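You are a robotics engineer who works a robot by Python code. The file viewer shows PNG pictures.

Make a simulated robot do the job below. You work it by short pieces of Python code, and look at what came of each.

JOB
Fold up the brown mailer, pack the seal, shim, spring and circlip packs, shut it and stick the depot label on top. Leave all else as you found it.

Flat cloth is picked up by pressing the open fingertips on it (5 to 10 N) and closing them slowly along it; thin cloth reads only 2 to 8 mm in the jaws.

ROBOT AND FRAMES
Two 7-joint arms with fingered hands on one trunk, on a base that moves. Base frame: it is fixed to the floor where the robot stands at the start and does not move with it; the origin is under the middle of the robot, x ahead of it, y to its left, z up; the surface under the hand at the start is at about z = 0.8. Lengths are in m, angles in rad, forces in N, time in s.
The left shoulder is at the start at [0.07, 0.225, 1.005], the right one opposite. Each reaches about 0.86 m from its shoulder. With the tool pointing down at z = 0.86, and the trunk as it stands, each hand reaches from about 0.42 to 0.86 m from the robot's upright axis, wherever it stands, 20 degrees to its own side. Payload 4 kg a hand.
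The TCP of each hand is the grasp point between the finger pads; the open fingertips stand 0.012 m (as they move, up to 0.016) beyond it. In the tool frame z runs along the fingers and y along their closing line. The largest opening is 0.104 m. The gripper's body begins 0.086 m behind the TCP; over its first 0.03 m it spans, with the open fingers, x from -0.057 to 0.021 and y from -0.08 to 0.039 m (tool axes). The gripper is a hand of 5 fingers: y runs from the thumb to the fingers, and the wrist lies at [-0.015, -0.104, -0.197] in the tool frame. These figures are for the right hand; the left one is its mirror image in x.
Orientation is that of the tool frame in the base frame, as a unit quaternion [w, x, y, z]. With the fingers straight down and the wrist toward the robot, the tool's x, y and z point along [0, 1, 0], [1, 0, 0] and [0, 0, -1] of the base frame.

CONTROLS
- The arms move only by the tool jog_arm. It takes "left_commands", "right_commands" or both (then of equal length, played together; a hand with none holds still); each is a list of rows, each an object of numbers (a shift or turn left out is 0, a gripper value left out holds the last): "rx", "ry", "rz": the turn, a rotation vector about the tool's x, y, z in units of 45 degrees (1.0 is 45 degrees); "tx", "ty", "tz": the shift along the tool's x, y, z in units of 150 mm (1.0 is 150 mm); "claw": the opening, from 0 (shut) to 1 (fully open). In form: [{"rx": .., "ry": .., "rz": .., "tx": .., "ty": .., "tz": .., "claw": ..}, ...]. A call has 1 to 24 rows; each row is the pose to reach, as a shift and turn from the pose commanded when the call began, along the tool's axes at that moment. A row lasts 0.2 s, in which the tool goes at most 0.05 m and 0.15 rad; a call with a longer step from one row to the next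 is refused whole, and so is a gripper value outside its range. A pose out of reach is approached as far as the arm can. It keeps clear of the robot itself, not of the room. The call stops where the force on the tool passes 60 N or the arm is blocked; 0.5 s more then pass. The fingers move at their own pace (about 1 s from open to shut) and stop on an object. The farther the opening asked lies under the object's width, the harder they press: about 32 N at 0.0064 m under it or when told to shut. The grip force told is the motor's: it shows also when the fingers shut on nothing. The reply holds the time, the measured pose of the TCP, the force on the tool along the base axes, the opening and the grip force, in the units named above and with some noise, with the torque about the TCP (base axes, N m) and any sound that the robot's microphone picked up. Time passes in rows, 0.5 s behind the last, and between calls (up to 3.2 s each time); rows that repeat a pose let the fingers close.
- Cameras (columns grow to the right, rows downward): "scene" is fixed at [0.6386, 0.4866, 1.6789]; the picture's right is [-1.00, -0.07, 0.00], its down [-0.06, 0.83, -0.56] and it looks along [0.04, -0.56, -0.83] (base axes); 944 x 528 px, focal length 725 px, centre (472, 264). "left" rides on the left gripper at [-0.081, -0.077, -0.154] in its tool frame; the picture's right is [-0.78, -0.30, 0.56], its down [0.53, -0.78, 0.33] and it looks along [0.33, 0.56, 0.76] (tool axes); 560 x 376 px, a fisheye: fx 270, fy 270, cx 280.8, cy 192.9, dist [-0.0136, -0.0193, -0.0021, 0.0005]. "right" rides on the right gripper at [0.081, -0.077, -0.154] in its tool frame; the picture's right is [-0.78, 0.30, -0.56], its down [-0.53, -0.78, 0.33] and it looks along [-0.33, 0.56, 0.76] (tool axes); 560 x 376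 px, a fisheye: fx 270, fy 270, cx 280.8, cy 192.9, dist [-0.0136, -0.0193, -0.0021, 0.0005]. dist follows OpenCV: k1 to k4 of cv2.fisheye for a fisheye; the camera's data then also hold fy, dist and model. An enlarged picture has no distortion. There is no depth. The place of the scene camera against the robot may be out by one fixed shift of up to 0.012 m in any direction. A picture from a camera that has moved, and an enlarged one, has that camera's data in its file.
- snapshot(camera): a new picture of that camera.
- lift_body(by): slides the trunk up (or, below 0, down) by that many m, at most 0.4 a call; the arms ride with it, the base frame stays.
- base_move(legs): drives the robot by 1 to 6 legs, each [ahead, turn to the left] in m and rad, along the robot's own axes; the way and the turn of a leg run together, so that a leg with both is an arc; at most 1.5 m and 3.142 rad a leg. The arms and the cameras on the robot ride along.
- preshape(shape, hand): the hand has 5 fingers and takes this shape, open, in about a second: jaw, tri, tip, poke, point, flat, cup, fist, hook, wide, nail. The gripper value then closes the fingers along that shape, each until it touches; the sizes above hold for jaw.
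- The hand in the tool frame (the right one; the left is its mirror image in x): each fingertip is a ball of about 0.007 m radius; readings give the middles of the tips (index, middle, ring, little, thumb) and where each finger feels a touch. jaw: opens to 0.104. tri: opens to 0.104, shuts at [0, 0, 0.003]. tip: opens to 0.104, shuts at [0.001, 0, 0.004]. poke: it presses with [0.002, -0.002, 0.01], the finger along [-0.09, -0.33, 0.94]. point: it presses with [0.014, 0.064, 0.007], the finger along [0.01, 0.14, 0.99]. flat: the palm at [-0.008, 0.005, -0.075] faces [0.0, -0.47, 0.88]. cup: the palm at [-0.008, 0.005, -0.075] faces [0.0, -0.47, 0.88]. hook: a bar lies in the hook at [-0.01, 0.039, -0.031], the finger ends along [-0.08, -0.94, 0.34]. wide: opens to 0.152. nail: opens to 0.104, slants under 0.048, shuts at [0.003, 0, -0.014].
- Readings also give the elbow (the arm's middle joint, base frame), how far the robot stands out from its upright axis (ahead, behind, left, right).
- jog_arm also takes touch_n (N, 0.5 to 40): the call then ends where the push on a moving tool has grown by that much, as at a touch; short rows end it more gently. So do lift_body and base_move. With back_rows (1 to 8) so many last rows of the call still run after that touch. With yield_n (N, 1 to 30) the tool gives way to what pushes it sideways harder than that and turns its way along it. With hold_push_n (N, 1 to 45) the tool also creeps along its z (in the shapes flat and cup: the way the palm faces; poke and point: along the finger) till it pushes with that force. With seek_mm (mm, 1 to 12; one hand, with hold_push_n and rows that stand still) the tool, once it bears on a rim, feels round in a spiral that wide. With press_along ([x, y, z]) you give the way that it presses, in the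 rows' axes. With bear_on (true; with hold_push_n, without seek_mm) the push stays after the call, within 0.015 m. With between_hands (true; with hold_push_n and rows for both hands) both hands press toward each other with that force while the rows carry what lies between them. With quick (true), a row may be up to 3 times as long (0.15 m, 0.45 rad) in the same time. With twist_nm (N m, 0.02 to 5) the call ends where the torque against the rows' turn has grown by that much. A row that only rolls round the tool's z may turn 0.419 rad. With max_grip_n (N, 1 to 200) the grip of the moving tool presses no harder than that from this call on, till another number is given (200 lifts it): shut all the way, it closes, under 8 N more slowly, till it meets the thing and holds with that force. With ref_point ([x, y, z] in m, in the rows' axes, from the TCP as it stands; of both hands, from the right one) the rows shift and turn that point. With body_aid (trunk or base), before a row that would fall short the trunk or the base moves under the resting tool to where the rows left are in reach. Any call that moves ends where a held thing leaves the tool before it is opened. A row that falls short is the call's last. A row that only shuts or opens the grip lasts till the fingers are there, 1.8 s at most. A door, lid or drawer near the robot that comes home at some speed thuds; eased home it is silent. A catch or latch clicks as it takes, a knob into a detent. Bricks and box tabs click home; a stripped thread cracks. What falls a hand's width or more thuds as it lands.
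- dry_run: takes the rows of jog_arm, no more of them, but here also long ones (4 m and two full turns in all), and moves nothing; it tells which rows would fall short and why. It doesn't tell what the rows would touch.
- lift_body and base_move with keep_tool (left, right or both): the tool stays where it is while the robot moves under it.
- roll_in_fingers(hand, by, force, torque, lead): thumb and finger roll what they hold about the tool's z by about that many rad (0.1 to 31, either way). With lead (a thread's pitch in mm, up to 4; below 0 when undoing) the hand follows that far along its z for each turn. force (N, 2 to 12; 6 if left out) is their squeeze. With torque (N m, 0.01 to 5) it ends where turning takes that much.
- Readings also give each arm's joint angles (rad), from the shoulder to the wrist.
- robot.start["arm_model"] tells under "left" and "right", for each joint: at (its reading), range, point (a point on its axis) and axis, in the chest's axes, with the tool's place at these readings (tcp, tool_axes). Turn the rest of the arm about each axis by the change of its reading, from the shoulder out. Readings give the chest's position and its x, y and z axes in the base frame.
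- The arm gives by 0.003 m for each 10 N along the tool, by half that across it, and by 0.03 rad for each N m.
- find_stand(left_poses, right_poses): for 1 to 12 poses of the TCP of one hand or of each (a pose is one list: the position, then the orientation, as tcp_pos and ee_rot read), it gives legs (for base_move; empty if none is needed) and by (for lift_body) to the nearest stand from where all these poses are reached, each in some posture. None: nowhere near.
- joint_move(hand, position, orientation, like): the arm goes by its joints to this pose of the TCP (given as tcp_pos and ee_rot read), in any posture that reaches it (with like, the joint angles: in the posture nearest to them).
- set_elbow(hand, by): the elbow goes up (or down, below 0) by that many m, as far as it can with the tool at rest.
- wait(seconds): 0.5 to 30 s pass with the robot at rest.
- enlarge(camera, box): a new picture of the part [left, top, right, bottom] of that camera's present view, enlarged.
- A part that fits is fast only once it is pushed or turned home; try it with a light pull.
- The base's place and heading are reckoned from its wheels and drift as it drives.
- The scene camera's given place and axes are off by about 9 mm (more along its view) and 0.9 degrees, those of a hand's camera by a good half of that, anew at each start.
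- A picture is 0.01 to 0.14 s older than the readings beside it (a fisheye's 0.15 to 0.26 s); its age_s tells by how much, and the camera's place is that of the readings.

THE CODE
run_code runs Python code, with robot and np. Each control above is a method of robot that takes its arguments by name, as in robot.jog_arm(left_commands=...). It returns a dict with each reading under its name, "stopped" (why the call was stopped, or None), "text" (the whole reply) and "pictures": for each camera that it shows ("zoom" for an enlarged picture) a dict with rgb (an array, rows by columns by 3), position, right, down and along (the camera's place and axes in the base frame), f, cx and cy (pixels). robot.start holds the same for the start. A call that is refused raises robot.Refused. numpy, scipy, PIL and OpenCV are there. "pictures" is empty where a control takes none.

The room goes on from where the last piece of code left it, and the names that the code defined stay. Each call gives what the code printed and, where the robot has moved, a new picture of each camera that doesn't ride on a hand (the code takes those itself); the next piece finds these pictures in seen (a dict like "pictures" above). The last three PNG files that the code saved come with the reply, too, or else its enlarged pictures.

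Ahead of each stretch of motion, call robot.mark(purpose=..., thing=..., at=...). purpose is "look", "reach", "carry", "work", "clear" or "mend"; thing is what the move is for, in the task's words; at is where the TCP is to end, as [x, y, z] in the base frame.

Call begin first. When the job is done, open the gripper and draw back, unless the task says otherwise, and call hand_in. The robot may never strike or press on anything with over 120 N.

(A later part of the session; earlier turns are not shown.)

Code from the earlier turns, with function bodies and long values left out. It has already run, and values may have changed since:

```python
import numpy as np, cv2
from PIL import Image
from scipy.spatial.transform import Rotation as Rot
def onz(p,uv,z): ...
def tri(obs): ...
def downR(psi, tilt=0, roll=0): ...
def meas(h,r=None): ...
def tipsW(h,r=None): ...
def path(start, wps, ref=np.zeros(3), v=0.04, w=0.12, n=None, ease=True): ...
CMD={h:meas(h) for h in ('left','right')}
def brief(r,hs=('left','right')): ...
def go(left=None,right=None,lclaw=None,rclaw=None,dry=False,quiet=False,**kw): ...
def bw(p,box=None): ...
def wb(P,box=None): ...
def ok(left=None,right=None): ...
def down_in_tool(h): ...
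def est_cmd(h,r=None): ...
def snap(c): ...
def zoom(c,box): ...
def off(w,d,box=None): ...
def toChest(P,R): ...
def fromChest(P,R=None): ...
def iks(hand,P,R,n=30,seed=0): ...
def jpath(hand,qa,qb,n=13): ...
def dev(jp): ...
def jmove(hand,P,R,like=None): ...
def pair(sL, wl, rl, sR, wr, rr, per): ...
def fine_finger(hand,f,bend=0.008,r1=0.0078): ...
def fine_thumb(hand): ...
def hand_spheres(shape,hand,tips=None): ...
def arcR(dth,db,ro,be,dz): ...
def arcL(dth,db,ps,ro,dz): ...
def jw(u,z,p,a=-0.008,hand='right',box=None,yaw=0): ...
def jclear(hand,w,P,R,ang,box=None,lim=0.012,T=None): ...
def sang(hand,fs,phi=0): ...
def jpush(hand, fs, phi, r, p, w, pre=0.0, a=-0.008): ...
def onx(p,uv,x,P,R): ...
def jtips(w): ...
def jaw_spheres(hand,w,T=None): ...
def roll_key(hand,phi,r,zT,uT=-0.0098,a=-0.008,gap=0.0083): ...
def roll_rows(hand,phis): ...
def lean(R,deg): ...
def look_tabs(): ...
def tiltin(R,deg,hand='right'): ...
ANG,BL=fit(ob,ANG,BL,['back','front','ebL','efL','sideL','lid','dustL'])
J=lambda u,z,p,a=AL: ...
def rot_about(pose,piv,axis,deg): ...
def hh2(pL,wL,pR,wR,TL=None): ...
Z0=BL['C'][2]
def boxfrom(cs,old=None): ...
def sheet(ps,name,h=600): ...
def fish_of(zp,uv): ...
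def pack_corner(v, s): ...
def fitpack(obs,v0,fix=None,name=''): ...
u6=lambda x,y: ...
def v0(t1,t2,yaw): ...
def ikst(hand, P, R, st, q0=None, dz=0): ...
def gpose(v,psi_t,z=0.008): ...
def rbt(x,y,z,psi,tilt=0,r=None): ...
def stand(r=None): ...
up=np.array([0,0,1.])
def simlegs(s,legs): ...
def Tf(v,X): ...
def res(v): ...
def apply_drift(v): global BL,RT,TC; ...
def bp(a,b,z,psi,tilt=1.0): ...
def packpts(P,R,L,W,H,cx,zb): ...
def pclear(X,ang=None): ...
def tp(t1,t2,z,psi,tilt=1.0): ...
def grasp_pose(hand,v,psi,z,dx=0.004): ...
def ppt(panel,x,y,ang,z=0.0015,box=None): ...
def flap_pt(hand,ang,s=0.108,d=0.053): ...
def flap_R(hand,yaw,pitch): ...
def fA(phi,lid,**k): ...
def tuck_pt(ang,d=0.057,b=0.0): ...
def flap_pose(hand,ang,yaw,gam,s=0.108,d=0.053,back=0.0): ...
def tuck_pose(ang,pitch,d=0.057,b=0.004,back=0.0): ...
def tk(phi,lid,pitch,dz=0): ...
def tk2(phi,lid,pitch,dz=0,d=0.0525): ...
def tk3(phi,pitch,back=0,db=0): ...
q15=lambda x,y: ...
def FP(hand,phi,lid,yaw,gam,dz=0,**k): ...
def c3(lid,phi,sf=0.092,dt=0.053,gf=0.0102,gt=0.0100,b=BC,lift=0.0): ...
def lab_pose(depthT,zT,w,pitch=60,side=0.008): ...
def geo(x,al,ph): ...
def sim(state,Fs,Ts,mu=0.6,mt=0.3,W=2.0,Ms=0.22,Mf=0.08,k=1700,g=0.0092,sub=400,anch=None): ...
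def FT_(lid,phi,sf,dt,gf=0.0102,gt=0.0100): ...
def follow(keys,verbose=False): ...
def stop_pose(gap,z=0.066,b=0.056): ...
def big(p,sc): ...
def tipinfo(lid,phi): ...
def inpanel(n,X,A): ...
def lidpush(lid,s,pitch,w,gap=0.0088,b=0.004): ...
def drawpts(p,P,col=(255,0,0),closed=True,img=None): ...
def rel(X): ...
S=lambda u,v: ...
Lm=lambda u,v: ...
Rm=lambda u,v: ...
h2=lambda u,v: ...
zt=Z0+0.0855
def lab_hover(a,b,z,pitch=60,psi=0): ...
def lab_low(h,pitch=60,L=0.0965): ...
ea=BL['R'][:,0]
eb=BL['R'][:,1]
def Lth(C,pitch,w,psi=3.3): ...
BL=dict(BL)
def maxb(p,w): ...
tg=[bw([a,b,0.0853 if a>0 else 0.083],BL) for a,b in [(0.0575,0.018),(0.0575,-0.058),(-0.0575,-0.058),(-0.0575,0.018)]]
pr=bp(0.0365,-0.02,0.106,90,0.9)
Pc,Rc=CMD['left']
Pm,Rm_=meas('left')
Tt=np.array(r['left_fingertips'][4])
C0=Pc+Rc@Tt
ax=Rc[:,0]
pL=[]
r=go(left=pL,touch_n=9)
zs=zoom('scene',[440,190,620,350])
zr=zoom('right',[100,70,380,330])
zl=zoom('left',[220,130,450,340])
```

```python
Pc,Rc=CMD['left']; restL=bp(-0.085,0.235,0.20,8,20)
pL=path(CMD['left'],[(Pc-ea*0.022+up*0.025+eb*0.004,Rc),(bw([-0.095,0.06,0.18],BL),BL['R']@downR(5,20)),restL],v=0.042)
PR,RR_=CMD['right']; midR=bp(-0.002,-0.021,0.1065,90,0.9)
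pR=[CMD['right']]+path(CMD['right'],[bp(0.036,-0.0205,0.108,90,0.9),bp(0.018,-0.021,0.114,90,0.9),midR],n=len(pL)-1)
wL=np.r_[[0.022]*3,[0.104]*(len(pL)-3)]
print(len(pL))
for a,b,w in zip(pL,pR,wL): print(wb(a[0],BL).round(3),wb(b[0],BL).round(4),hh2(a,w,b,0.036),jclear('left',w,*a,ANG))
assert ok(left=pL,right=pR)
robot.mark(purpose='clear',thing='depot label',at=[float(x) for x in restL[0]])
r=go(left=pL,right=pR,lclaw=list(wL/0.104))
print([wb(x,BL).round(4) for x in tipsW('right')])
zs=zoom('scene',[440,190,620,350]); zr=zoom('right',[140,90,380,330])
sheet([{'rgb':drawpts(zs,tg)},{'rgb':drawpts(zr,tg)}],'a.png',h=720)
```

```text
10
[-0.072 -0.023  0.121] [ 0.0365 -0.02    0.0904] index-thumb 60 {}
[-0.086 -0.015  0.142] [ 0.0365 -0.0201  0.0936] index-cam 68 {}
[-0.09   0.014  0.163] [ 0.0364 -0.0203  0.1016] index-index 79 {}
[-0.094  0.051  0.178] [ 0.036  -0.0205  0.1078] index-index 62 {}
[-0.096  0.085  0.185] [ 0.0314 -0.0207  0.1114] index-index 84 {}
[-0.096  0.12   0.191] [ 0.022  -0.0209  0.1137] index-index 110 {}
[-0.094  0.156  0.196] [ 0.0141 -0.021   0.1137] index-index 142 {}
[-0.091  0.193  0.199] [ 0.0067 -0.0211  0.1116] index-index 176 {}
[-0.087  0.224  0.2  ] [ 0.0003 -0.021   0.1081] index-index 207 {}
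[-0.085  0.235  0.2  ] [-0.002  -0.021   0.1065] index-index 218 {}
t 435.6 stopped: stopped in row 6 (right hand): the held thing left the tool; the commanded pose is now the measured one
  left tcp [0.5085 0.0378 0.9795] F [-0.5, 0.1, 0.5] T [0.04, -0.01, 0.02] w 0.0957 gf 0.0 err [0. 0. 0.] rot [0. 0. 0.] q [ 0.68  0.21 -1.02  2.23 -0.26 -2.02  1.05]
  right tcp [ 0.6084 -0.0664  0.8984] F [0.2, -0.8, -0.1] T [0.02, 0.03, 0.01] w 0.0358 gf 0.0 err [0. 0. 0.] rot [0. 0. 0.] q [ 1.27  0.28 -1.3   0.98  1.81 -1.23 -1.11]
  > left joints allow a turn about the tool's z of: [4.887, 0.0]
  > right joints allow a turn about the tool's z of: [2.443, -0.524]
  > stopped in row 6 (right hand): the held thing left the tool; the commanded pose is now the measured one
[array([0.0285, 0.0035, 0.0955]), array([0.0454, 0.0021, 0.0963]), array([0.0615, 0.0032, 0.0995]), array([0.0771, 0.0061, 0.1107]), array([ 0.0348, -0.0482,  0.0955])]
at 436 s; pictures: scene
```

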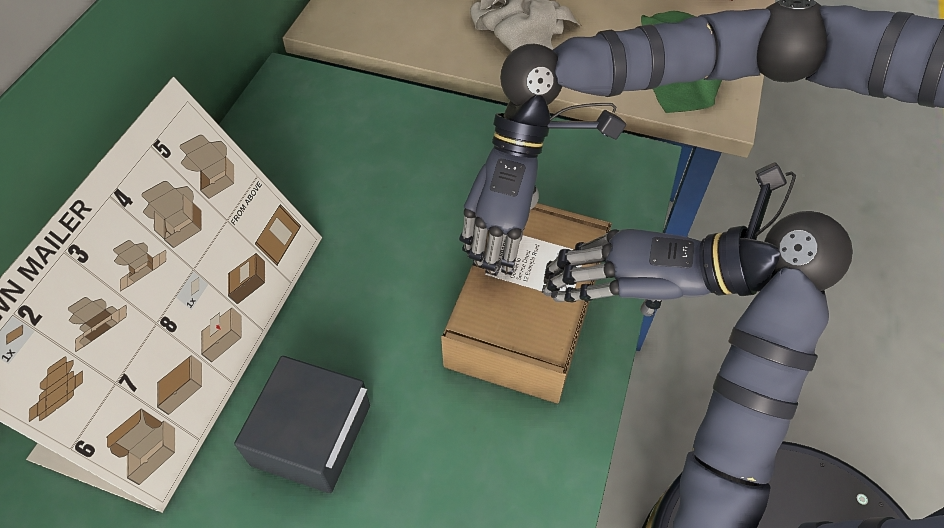

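```python
restL=bp(-0.06,0.25,0.20,5,20)
pL=path(CMD['left'],[restL],v=0.042)
pR=path(CMD['right'],[bp(0.033,-0.0215,0.110,90,0.9),bp(0.016,-0.021,0.114,90,0.9),midR],n=len(pL))
print(len(pL)); assert ok(left=pL,right=pR)
robot.mark(purpose='work',thing='depot label',at=[float(x) for x in bw([-0.002,-0.021,0.095],BL)])
r=go(left=pL,right=pR,lclaw=1.0)
print([wb(x,BL).round(4) for x in tipsW('right')])
zr0=zoom('right',[140,90,380,330])
if r['stopped'] is None:
    r=go(right=[midR]*6,hold_push_n=15,press_along=down_in_tool('right'),quiet=True)
    CMD['right']=(np.r_[midR[0][:2],est_cmd('right')[0][2]],midR[1]); brief(r,('right',))
    print([wb(x,BL).round(4) for x in tipsW('right')])
zs=zoom('scene',[440,190,620,350]); zr=zoom('right',[140,90,380,330])
sheet([{'rgb':drawpts(zs,tg)}],'a.png',h=800); sheet([{'rgb':drawpts(zr0,tg)},{'rgb':drawpts(zr,tg)}],'b.png',h=900)
```

```text
7
t 440.6 stopped: None
  left tcp [0.5888 0.2209 0.9992] F [-0.7, -0.1, -0.6] T [0.01, -0.03, 0.01] w 0.0957 gf 0.0 err [-4.1  0.1 -0.1] rot [-0.3 -0.   0. ] q [ 0.44  0.82 -0.48  2.47  0.21 -1.68  0.98]
  right tcp [ 0.5731 -0.054   0.9054] F [0.5, 0.5, 0.3] T [-0.02, -0.01, 0.03] w 0.0358 gf 0.1 err [-0.2  1.6 -0.4] rot [ 0.1 -0.1 -0.2] q [ 1.24  0.4  -1.3   1.24  1.78 -1.18 -0.97]
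  > left joints allow a turn about the tool's z of: [4.538, -1.047]
  > right joints allow a turn about the tool's z of: [4.014, -1.222]
[array([-0.0088,  0.0056,  0.1026]), array([0.0081, 0.0042, 0.1035]), array([0.0241, 0.0053, 0.1068]), array([0.0396, 0.0081, 0.1182]), array([-0.0025, -0.0461,  0.1024])]
t 442.2 stopped: None
  right tcp [ 0.5751 -0.0532  0.896 ] F [-0.7, -1.8, 16.1] T [-0.44, 0.2, 0.01] w 0.0375 gf 0.1 err [1.8 2.4 4.8] rot [-0.6 -0.3 -0.2] q [ 1.23  0.39 -1.31  1.23  1.76 -1.18 -0.98]
  > left_mean force: [0.04, 0.08, 0.14]
  > right_mean force: [-0.18, -0.72, 8.47]
  > right_touch: [-, -, -, -, [0.0038, -0.0299, 0.012]]
  > right joints allow a turn about the tool's z of: [3.84, -1.047]
[array([-0.0071,  0.0069,  0.0928]), array([0.0098, 0.0055, 0.0938]), array([0.0258, 0.0066, 0.0973]), array([0.0412, 0.0096, 0.1087]), array([-0.0008, -0.0448,  0.0933])]
at 443 s; pictures: scene, a.png, b.png
```

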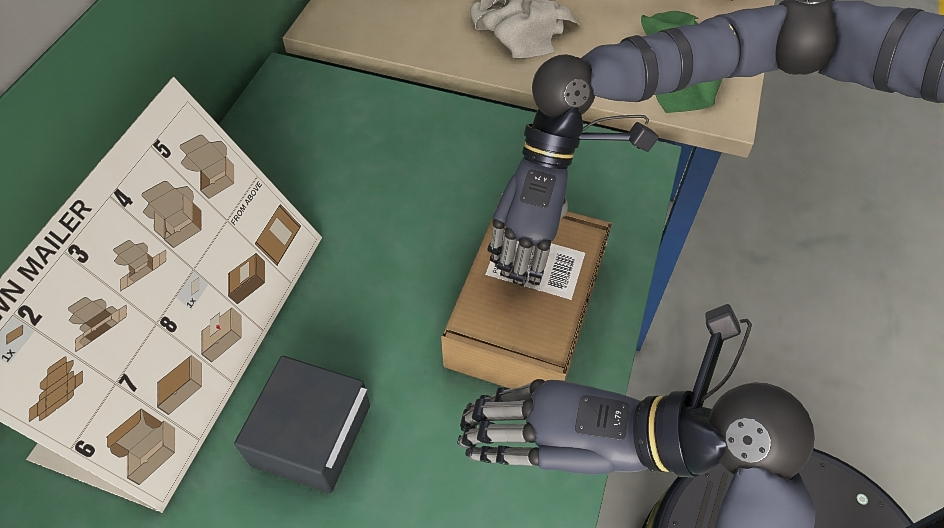

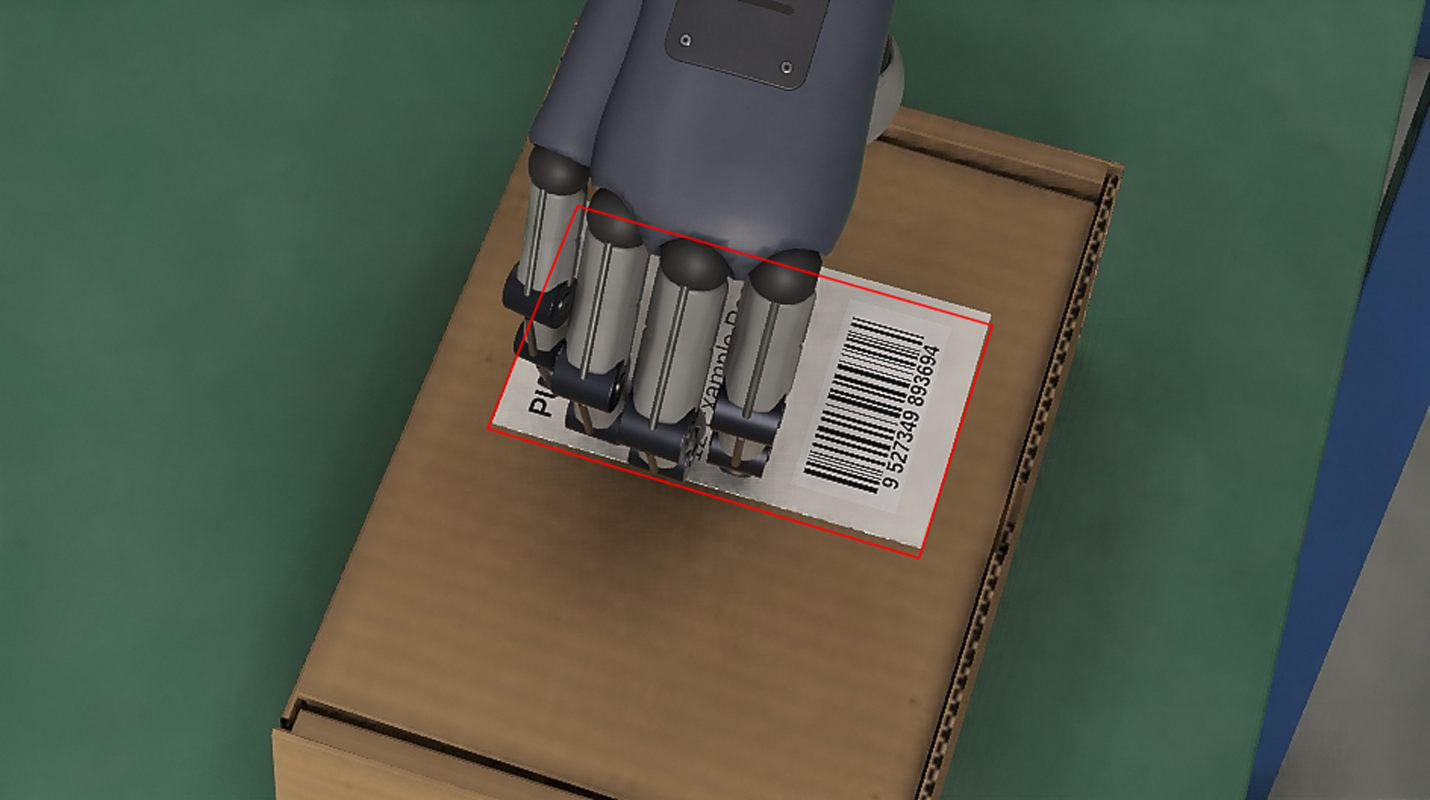

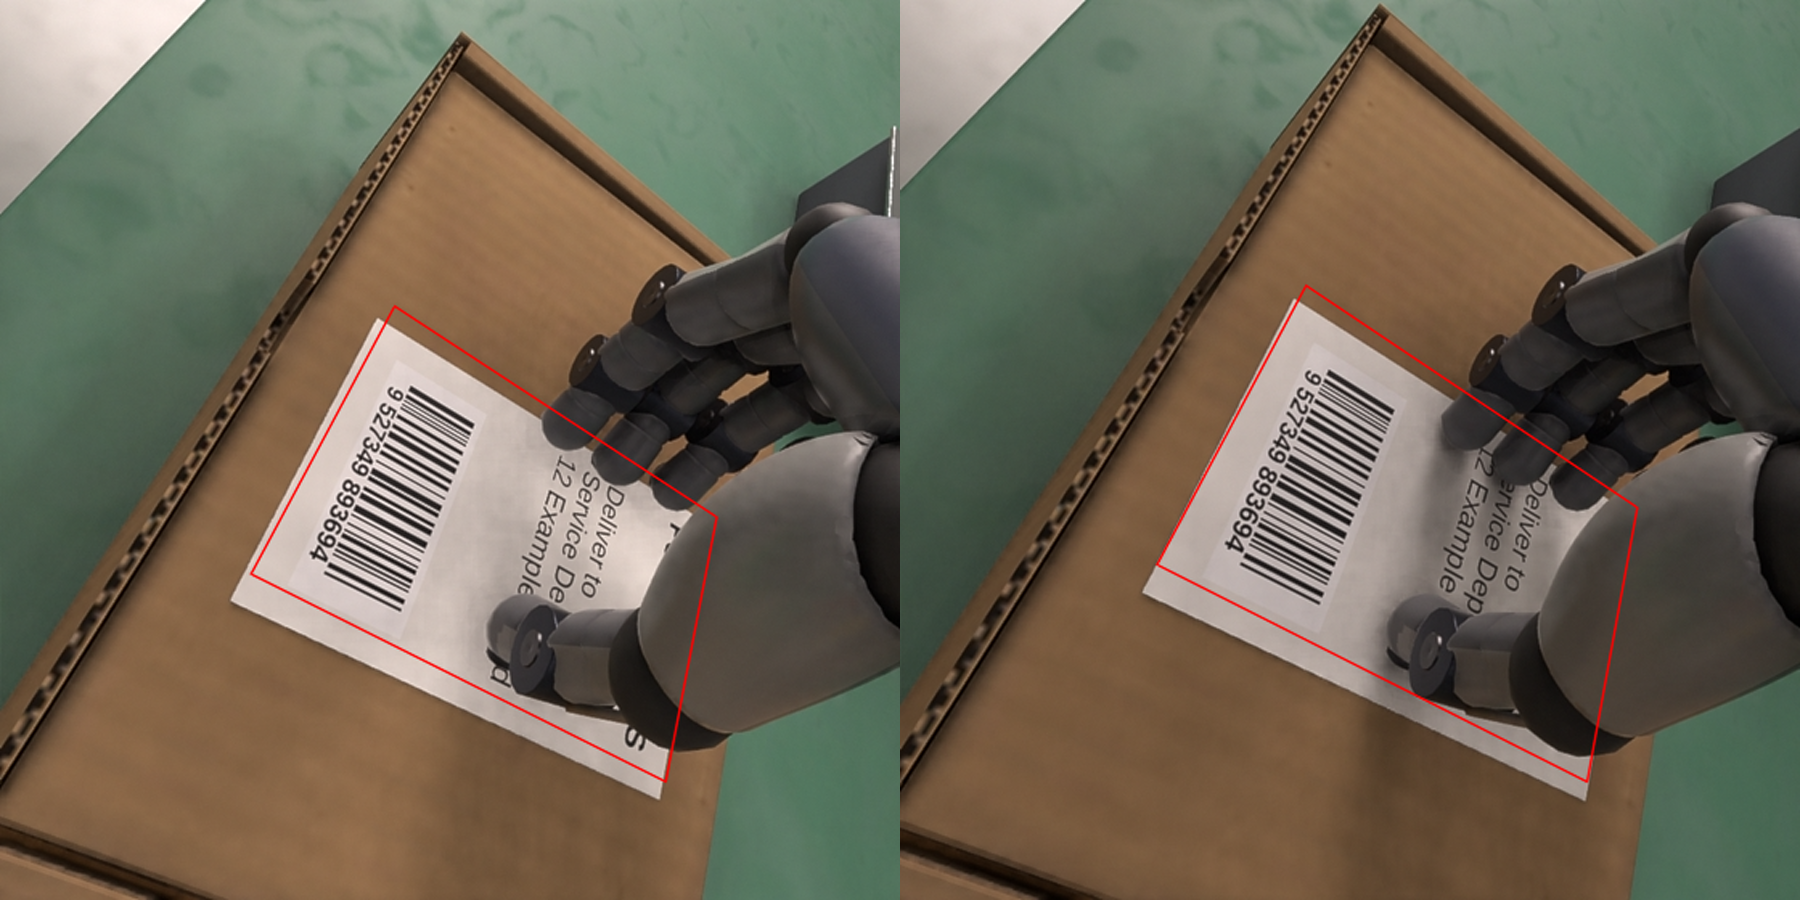

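```python
Rk=BL['R']@downR(90,-1.2)
robot.mark(purpose='work',thing='depot label',at=[float(x) for x in bw([-0.040,-0.021,0.094],BL)])
Pk=CMD['right'][0]
r=go(right=[(Pk,Rk)]*4,hold_push_n=15,press_along=down_in_tool('right'),quiet=True)
CMD['right']=(np.r_[Pk[:2],est_cmd('right')[0][2]],Rk); brief(r,('right',))
nearR=bp(-0.041,-0.022,0.101,90,-0.4)
pR=path(CMD['right'],[(bw([-0.003,-0.021,0.106],BL),Rk),bp(-0.022,-0.0215,0.110,90,-0.6),bp(-0.039,-0.022,0.107,90,-0.4),nearR],n=6)
r=go(right=pR,rclaw=0.041/0.104)
print([wb(x,BL).round(4) for x in tipsW('right')])
if r['stopped'] is None:
    r=go(right=[nearR]*7,hold_push_n=15,press_along=down_in_tool('right'),quiet=True)
    CMD['right']=(np.r_[nearR[0][:2],est_cmd('right')[0][2]],nearR[1]); brief(r,('right',))
    print([wb(x,BL).round(4) for x in tipsW('right')])
zs=zoom('scene',[440,190,620,350]); zr=zoom('right',[140,90,380,330])
sheet([{'rgb':drawpts(zs,tg)},{'rgb':drawpts(zr,tg)}],'a.png',h=720)
```

```text
t 444.0 stopped: None
  right tcp [ 0.5738 -0.053   0.896 ] F [-0.2, -1.9, 15.8] T [0.23, -0.07, -0.02] w 0.0346 gf 0.1 err [0.5 2.6 4.7] rot [ 0.5 -0.7  0. ] q [ 1.23  0.38 -1.32  1.23  1.74 -1.18 -0.98]
  > left_mean force: [0.0, -0.15, -0.14]
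  > right_mean force: [-0.48, -1.14, 14.37]
  > right_touch: [[0.0098, 0.0244, 0.0121], [-0.0126, 0.0224, 0.0109], -, -, [0.004, -0.0284, 0.0114]]
  > right joints allow a turn about the tool's z of: [3.84, -1.047]
t 445.8 stopped: None
  right tcp [ 0.5368 -0.0436  0.8968] F [-0.1, 0.2, 0.2] T [0.01, -0.03, 0.03] w 0.0415 gf 0.1 err [ 1.2  2.2 -3.5] rot [-0.2  0.1  0.2] q [ 1.2   0.48 -1.32  1.44  1.7  -1.16 -0.86]
  > right joints allow a turn about the tool's z of: [3.491, -2.269]
[array([-0.0468,  0.0076,  0.0929]), array([-0.0297,  0.0072,  0.0928]), array([-0.0135,  0.0086,  0.0973]), array([0.002 , 0.0103, 0.1093]), array([-0.0408, -0.0475,  0.095 ])]
t 447.8 stopped: None
  right tcp [ 0.5352 -0.0432  0.8951] F [-1.0, -1.2, 13.9] T [0.18, -0.1, 0.03] w 0.0399 gf 0.2 err [-0.4  2.6  4.2] rot [ 0.2 -0.4  0.3] q [ 1.19  0.48 -1.31  1.44  1.7  -1.15 -0.87]
  > left_mean force: [-0.04, 0.16, -0.05]
  > right_mean force: [-1.22, -0.87, 12.97]
  > right_touch: [[0.0104, 0.0286, 0.0122], [-0.0129, 0.0243, 0.012], -, -, [0.0038, -0.0321, 0.0121]]
  > right joints allow a turn about the tool's z of: [3.491, -2.269]
[array([-0.0484,  0.0076,  0.0914]), array([-0.0319,  0.0073,  0.0921]), array([-0.0151,  0.0086,  0.096 ]), array([0.0003, 0.0101, 0.1081]), array([-0.0425, -0.0476,  0.093 ])]
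at 448 s; pictures: scene
```

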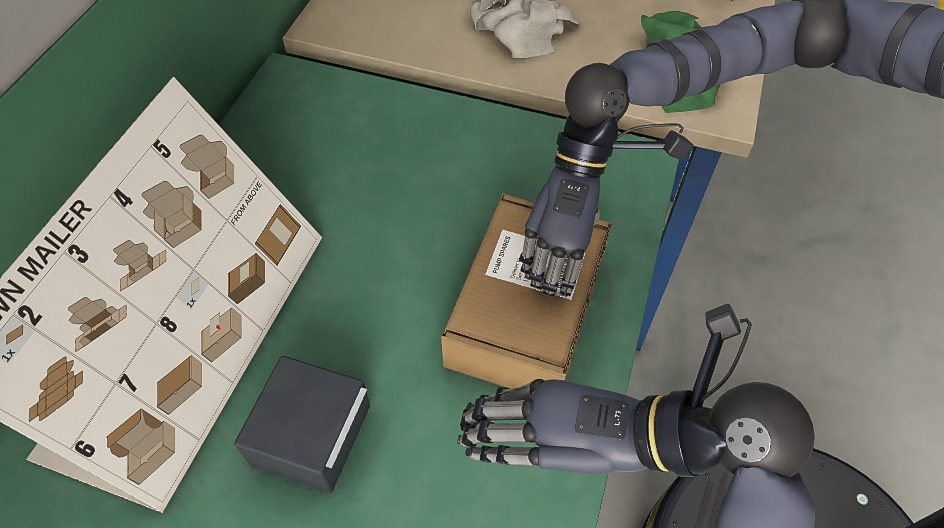

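```python
PR,RR_=CMD['right']; restR=bp(-0.03,-0.215,0.21,80,0)
pR=path(CMD['right'],[(PR+up*0.028,RR_),bp(-0.038,-0.075,0.175,88,0),restR],v=0.04)
wR=[0.046]*2+[0.104]*(len(pR)-2)
for p,w in zip(pR,wR): print(wb(p[0],BL).round(3),jclear('right',w,*p,ANG))
assert ok(right=pR)
robot.mark(purpose='clear',thing='mailer',at=[float(x) for x in restR[0]])
r=go(right=pR,rclaw=[w/0.104 for w in wR]); brief(r,('left',))
zs=zoom('scene',[430,185,630,410]); zr=zoom('right',[130,20,400,260]); l=snap('left')
for p,n in ((zs,'a.png'),(zr,'b.png'),(l,'c.png')):
    Image.fromarray(cv2.resize(np.asarray(p['rgb']).astype(np.uint8),None,fx=2,fy=2,interpolation=cv2.INTER_CUBIC)).save(n)
```

```text
[-0.041 -0.022  0.103] {'lid': 'middle 7'}
[-0.041 -0.024  0.13 ] {}
[-0.04  -0.048  0.158] {}
[-0.038 -0.077  0.176] {}
[-0.036 -0.106  0.188] {}
[-0.034 -0.137  0.199] {}
[-0.033 -0.171  0.206] {}
[-0.031 -0.203  0.21 ] {}
[-0.03  -0.215  0.21 ] {}
t 452.5 stopped: None
  right tcp [ 0.4931 -0.2314  1.004 ] F [0.6, 0.8, 0.0] T [0.04, 0.02, -0.02] w 0.0965 gf 0.0 err [ 0.5  2.8 -5.3] rot [ 0.2 -0.2  0.4] q [ 1.32  0.84 -1.15  1.43  1.9  -1.39 -0.96]
  > right joints allow a turn about the tool's z of: [4.014, -2.094]
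t 452.5 stopped: None
  left tcp [0.589  0.2212 1.0002] F [-1.3, 0.8, -0.1] T [-0.03, -0.04, 0.0] w 0.0957 gf 0.1 err [-3.9  0.4  0.9] rot [-0.1 -0.   0.1] q [ 0.44  0.82 -0.48  2.47  0.21 -1.68  0.98]
  > right joints allow a turn about the tool's z of: [4.014, -2.094]
at 453 s; pictures: scene, a.png, b.png, c.png
```

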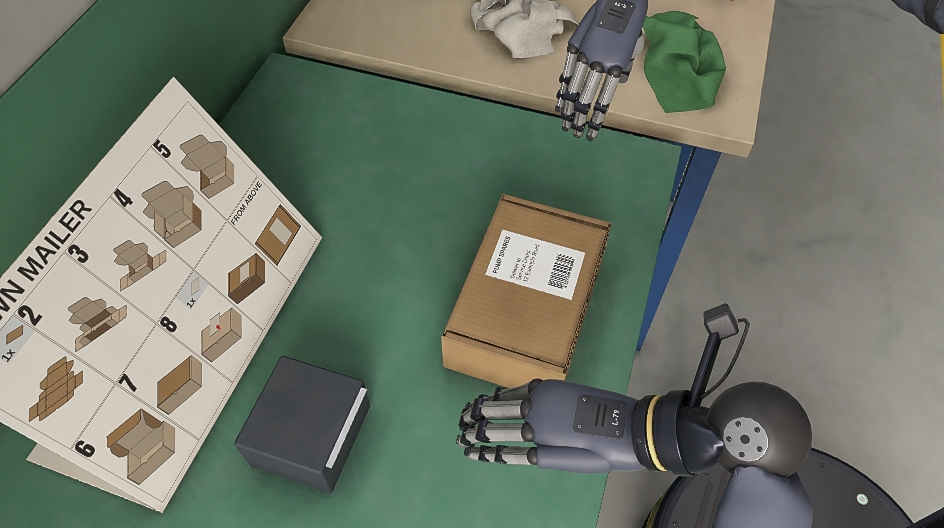

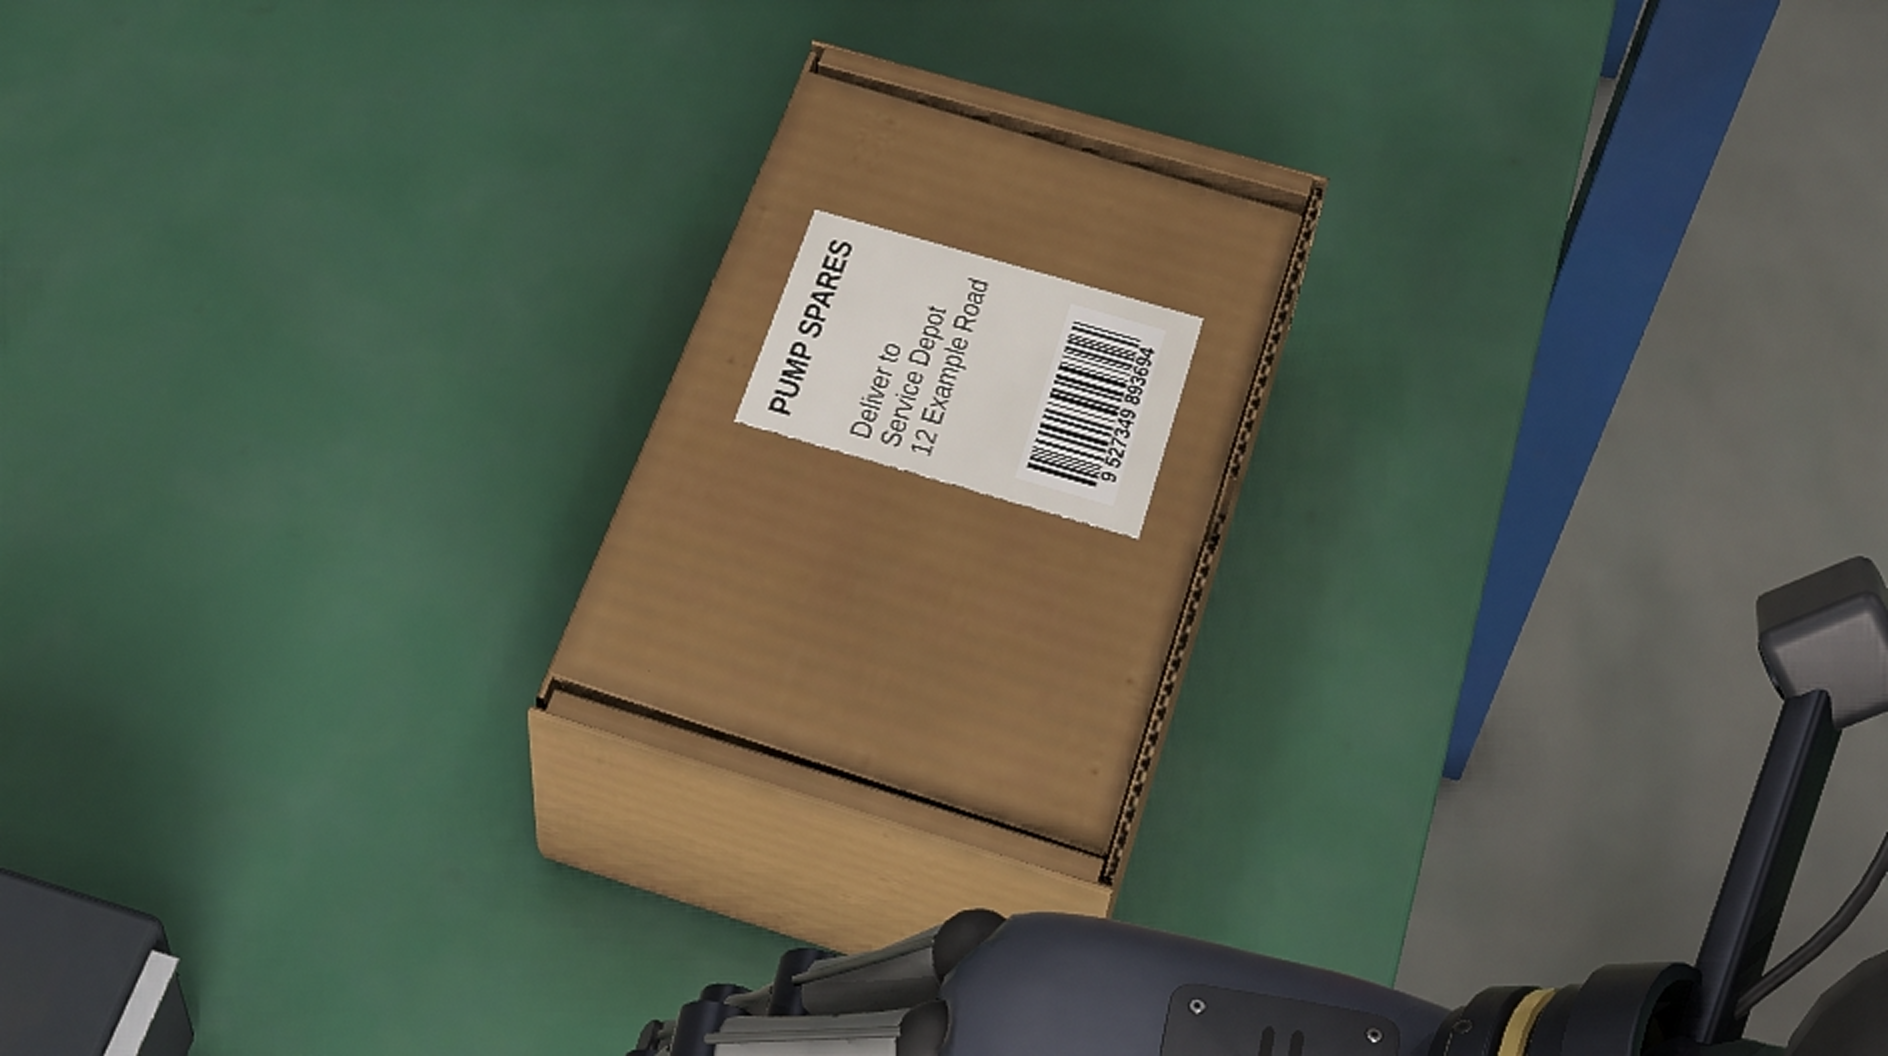

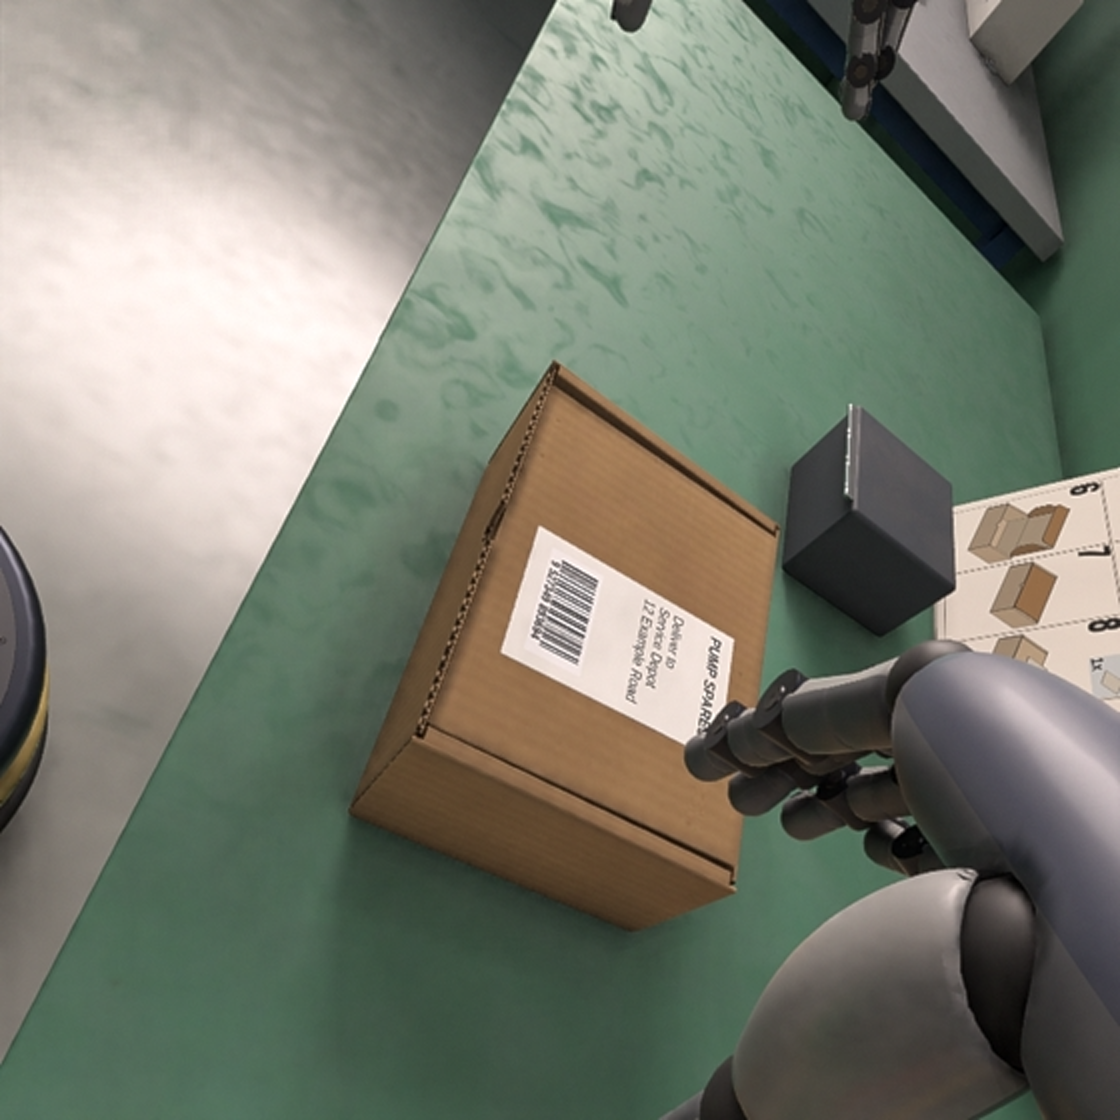

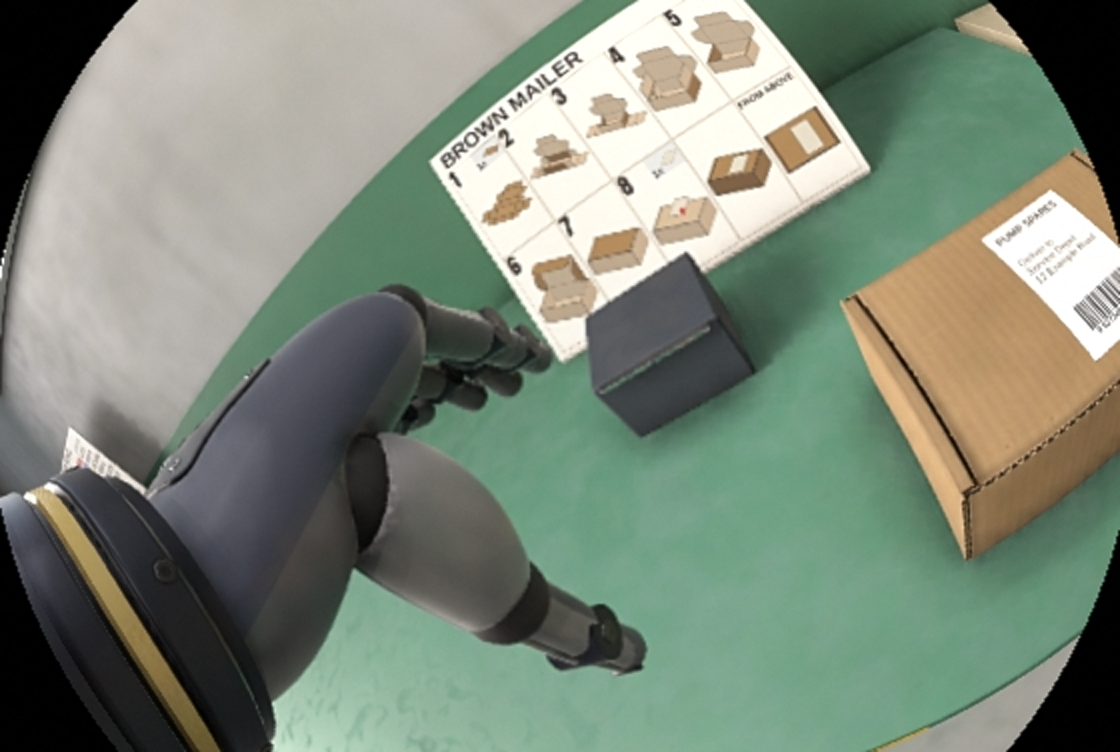

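```python
bF=boxfrom({'RB':onz(zs,h2(812,41),zt),'RF':onz(zs,h2(1329,179),zt),'LB':onz(zs,h2(528,709),zt),'LF':onz(zs,h2(1113,888),zt)})
for k,o in {'FR':[(zs,h2(1203,318)),(zr,h2(500,654))],'FL':[(zs,h2(1139,539)),(zr,h2(540,526))],'BL':[(zs,h2(734,421)),(zr,h2(734,638))]}.items():
    X,e=tri(o); print(k,wb(X,bF).round(4),np.round(e,4))
for k,o in {'RF':[(zs,h2(1329,179)),(zr,h2(414,736))],'LF':[(zs,h2(1113,888)),(zr,h2(555,361))],'LB':[(zs,h2(528,709)),(zr,h2(780,528))]}.items():
    X,e=tri(o); print('box',k,wb(X,bF).round(4),np.round(e,4))
q=np.array([wb(onz(zs,h2(*uv),Z0+z),bF) for uv,z in [((814,210),0.0853),((734,421),0.0853),((1139,539),0.083),((1203,318),0.083)]]); print('label centre',q.mean(0).round(4),'yaw',np.degrees(np.arctan2(*(q[0]+q[1]-q[2]-q[3])[[1,0]])).round(1))
z1=zoom('scene',[490,180,625,255]); z2=zoom('right',[190,140,310,240])
sheet([z1,z2],'a.png',h=640)
s0=robot.start['pictures']['scene']; s1=snap('scene')
Image.fromarray(np.vstack([np.asarray(s0['rgb']).astype(np.uint8),np.asarray(s1['rgb']).astype(np.uint8)])).save('b.png')
```

```text
box [ 0.5811 -0.0364] -16.3 table [0.1532 0.3785 0.    ] {'RB': array([  78.3, -119.2]), 'RF': array([ -78.6, -119.3]), 'LB': array([ 78.6, 119.6]), 'LF': array([-78.3, 118.9])}
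FR [-0.0568 -0.0619  0.082 ] [0.0006 0.0006]
FL [-0.0582  0.0153  0.0828] [0.0002 0.0002]
BL [0.0563 0.0176 0.0864] [0.0004 0.0004]
box RF [-0.0791 -0.1186  0.0863] [0.0005 0.0005]
box LF [-0.0785  0.1195  0.0868] [0.0001 0.0001]
box LB [0.0784 0.1197 0.0853] [0.0003 0.0003]
label centre [ 0.0003 -0.0222  0.0842] yaw 0.7
at 456 s; pictures: a.png, b.png
```

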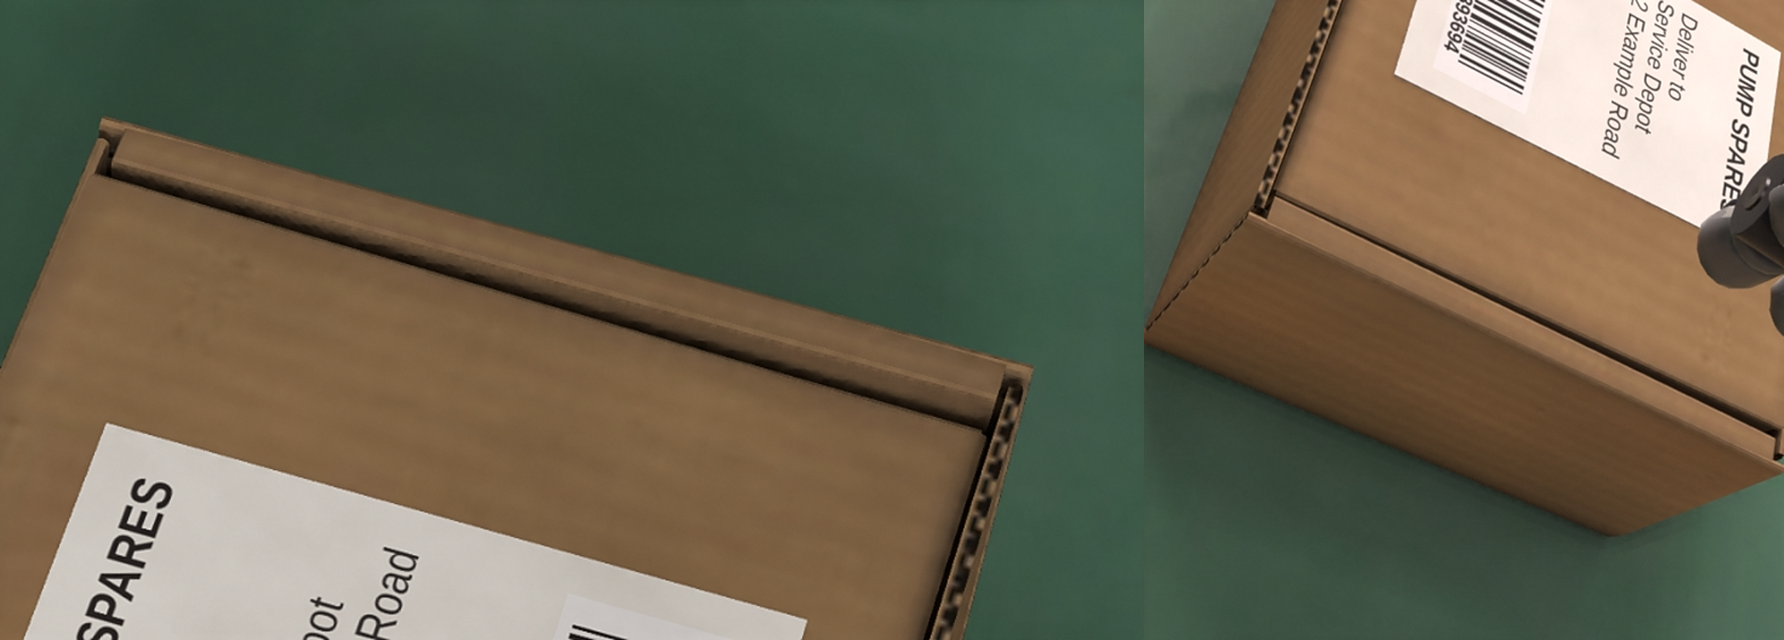

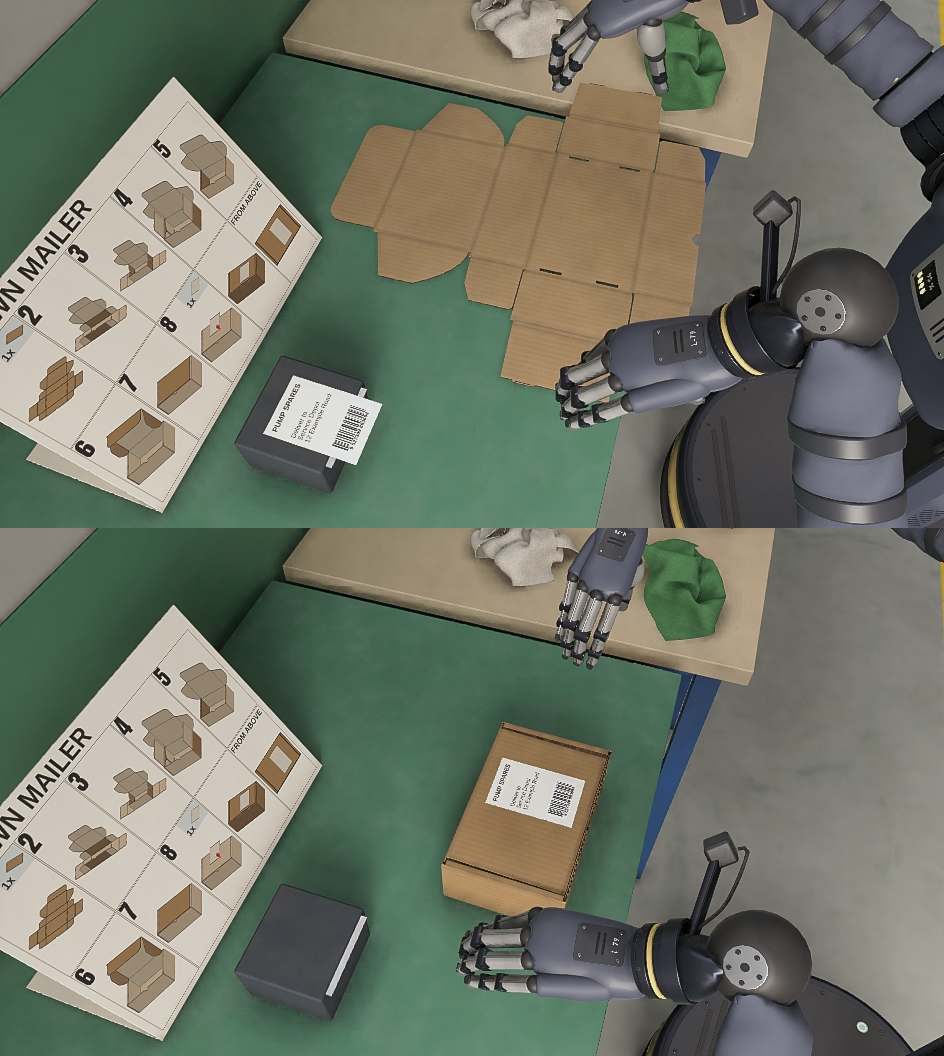

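Request:
hand_in()

```text
Handed in.
```

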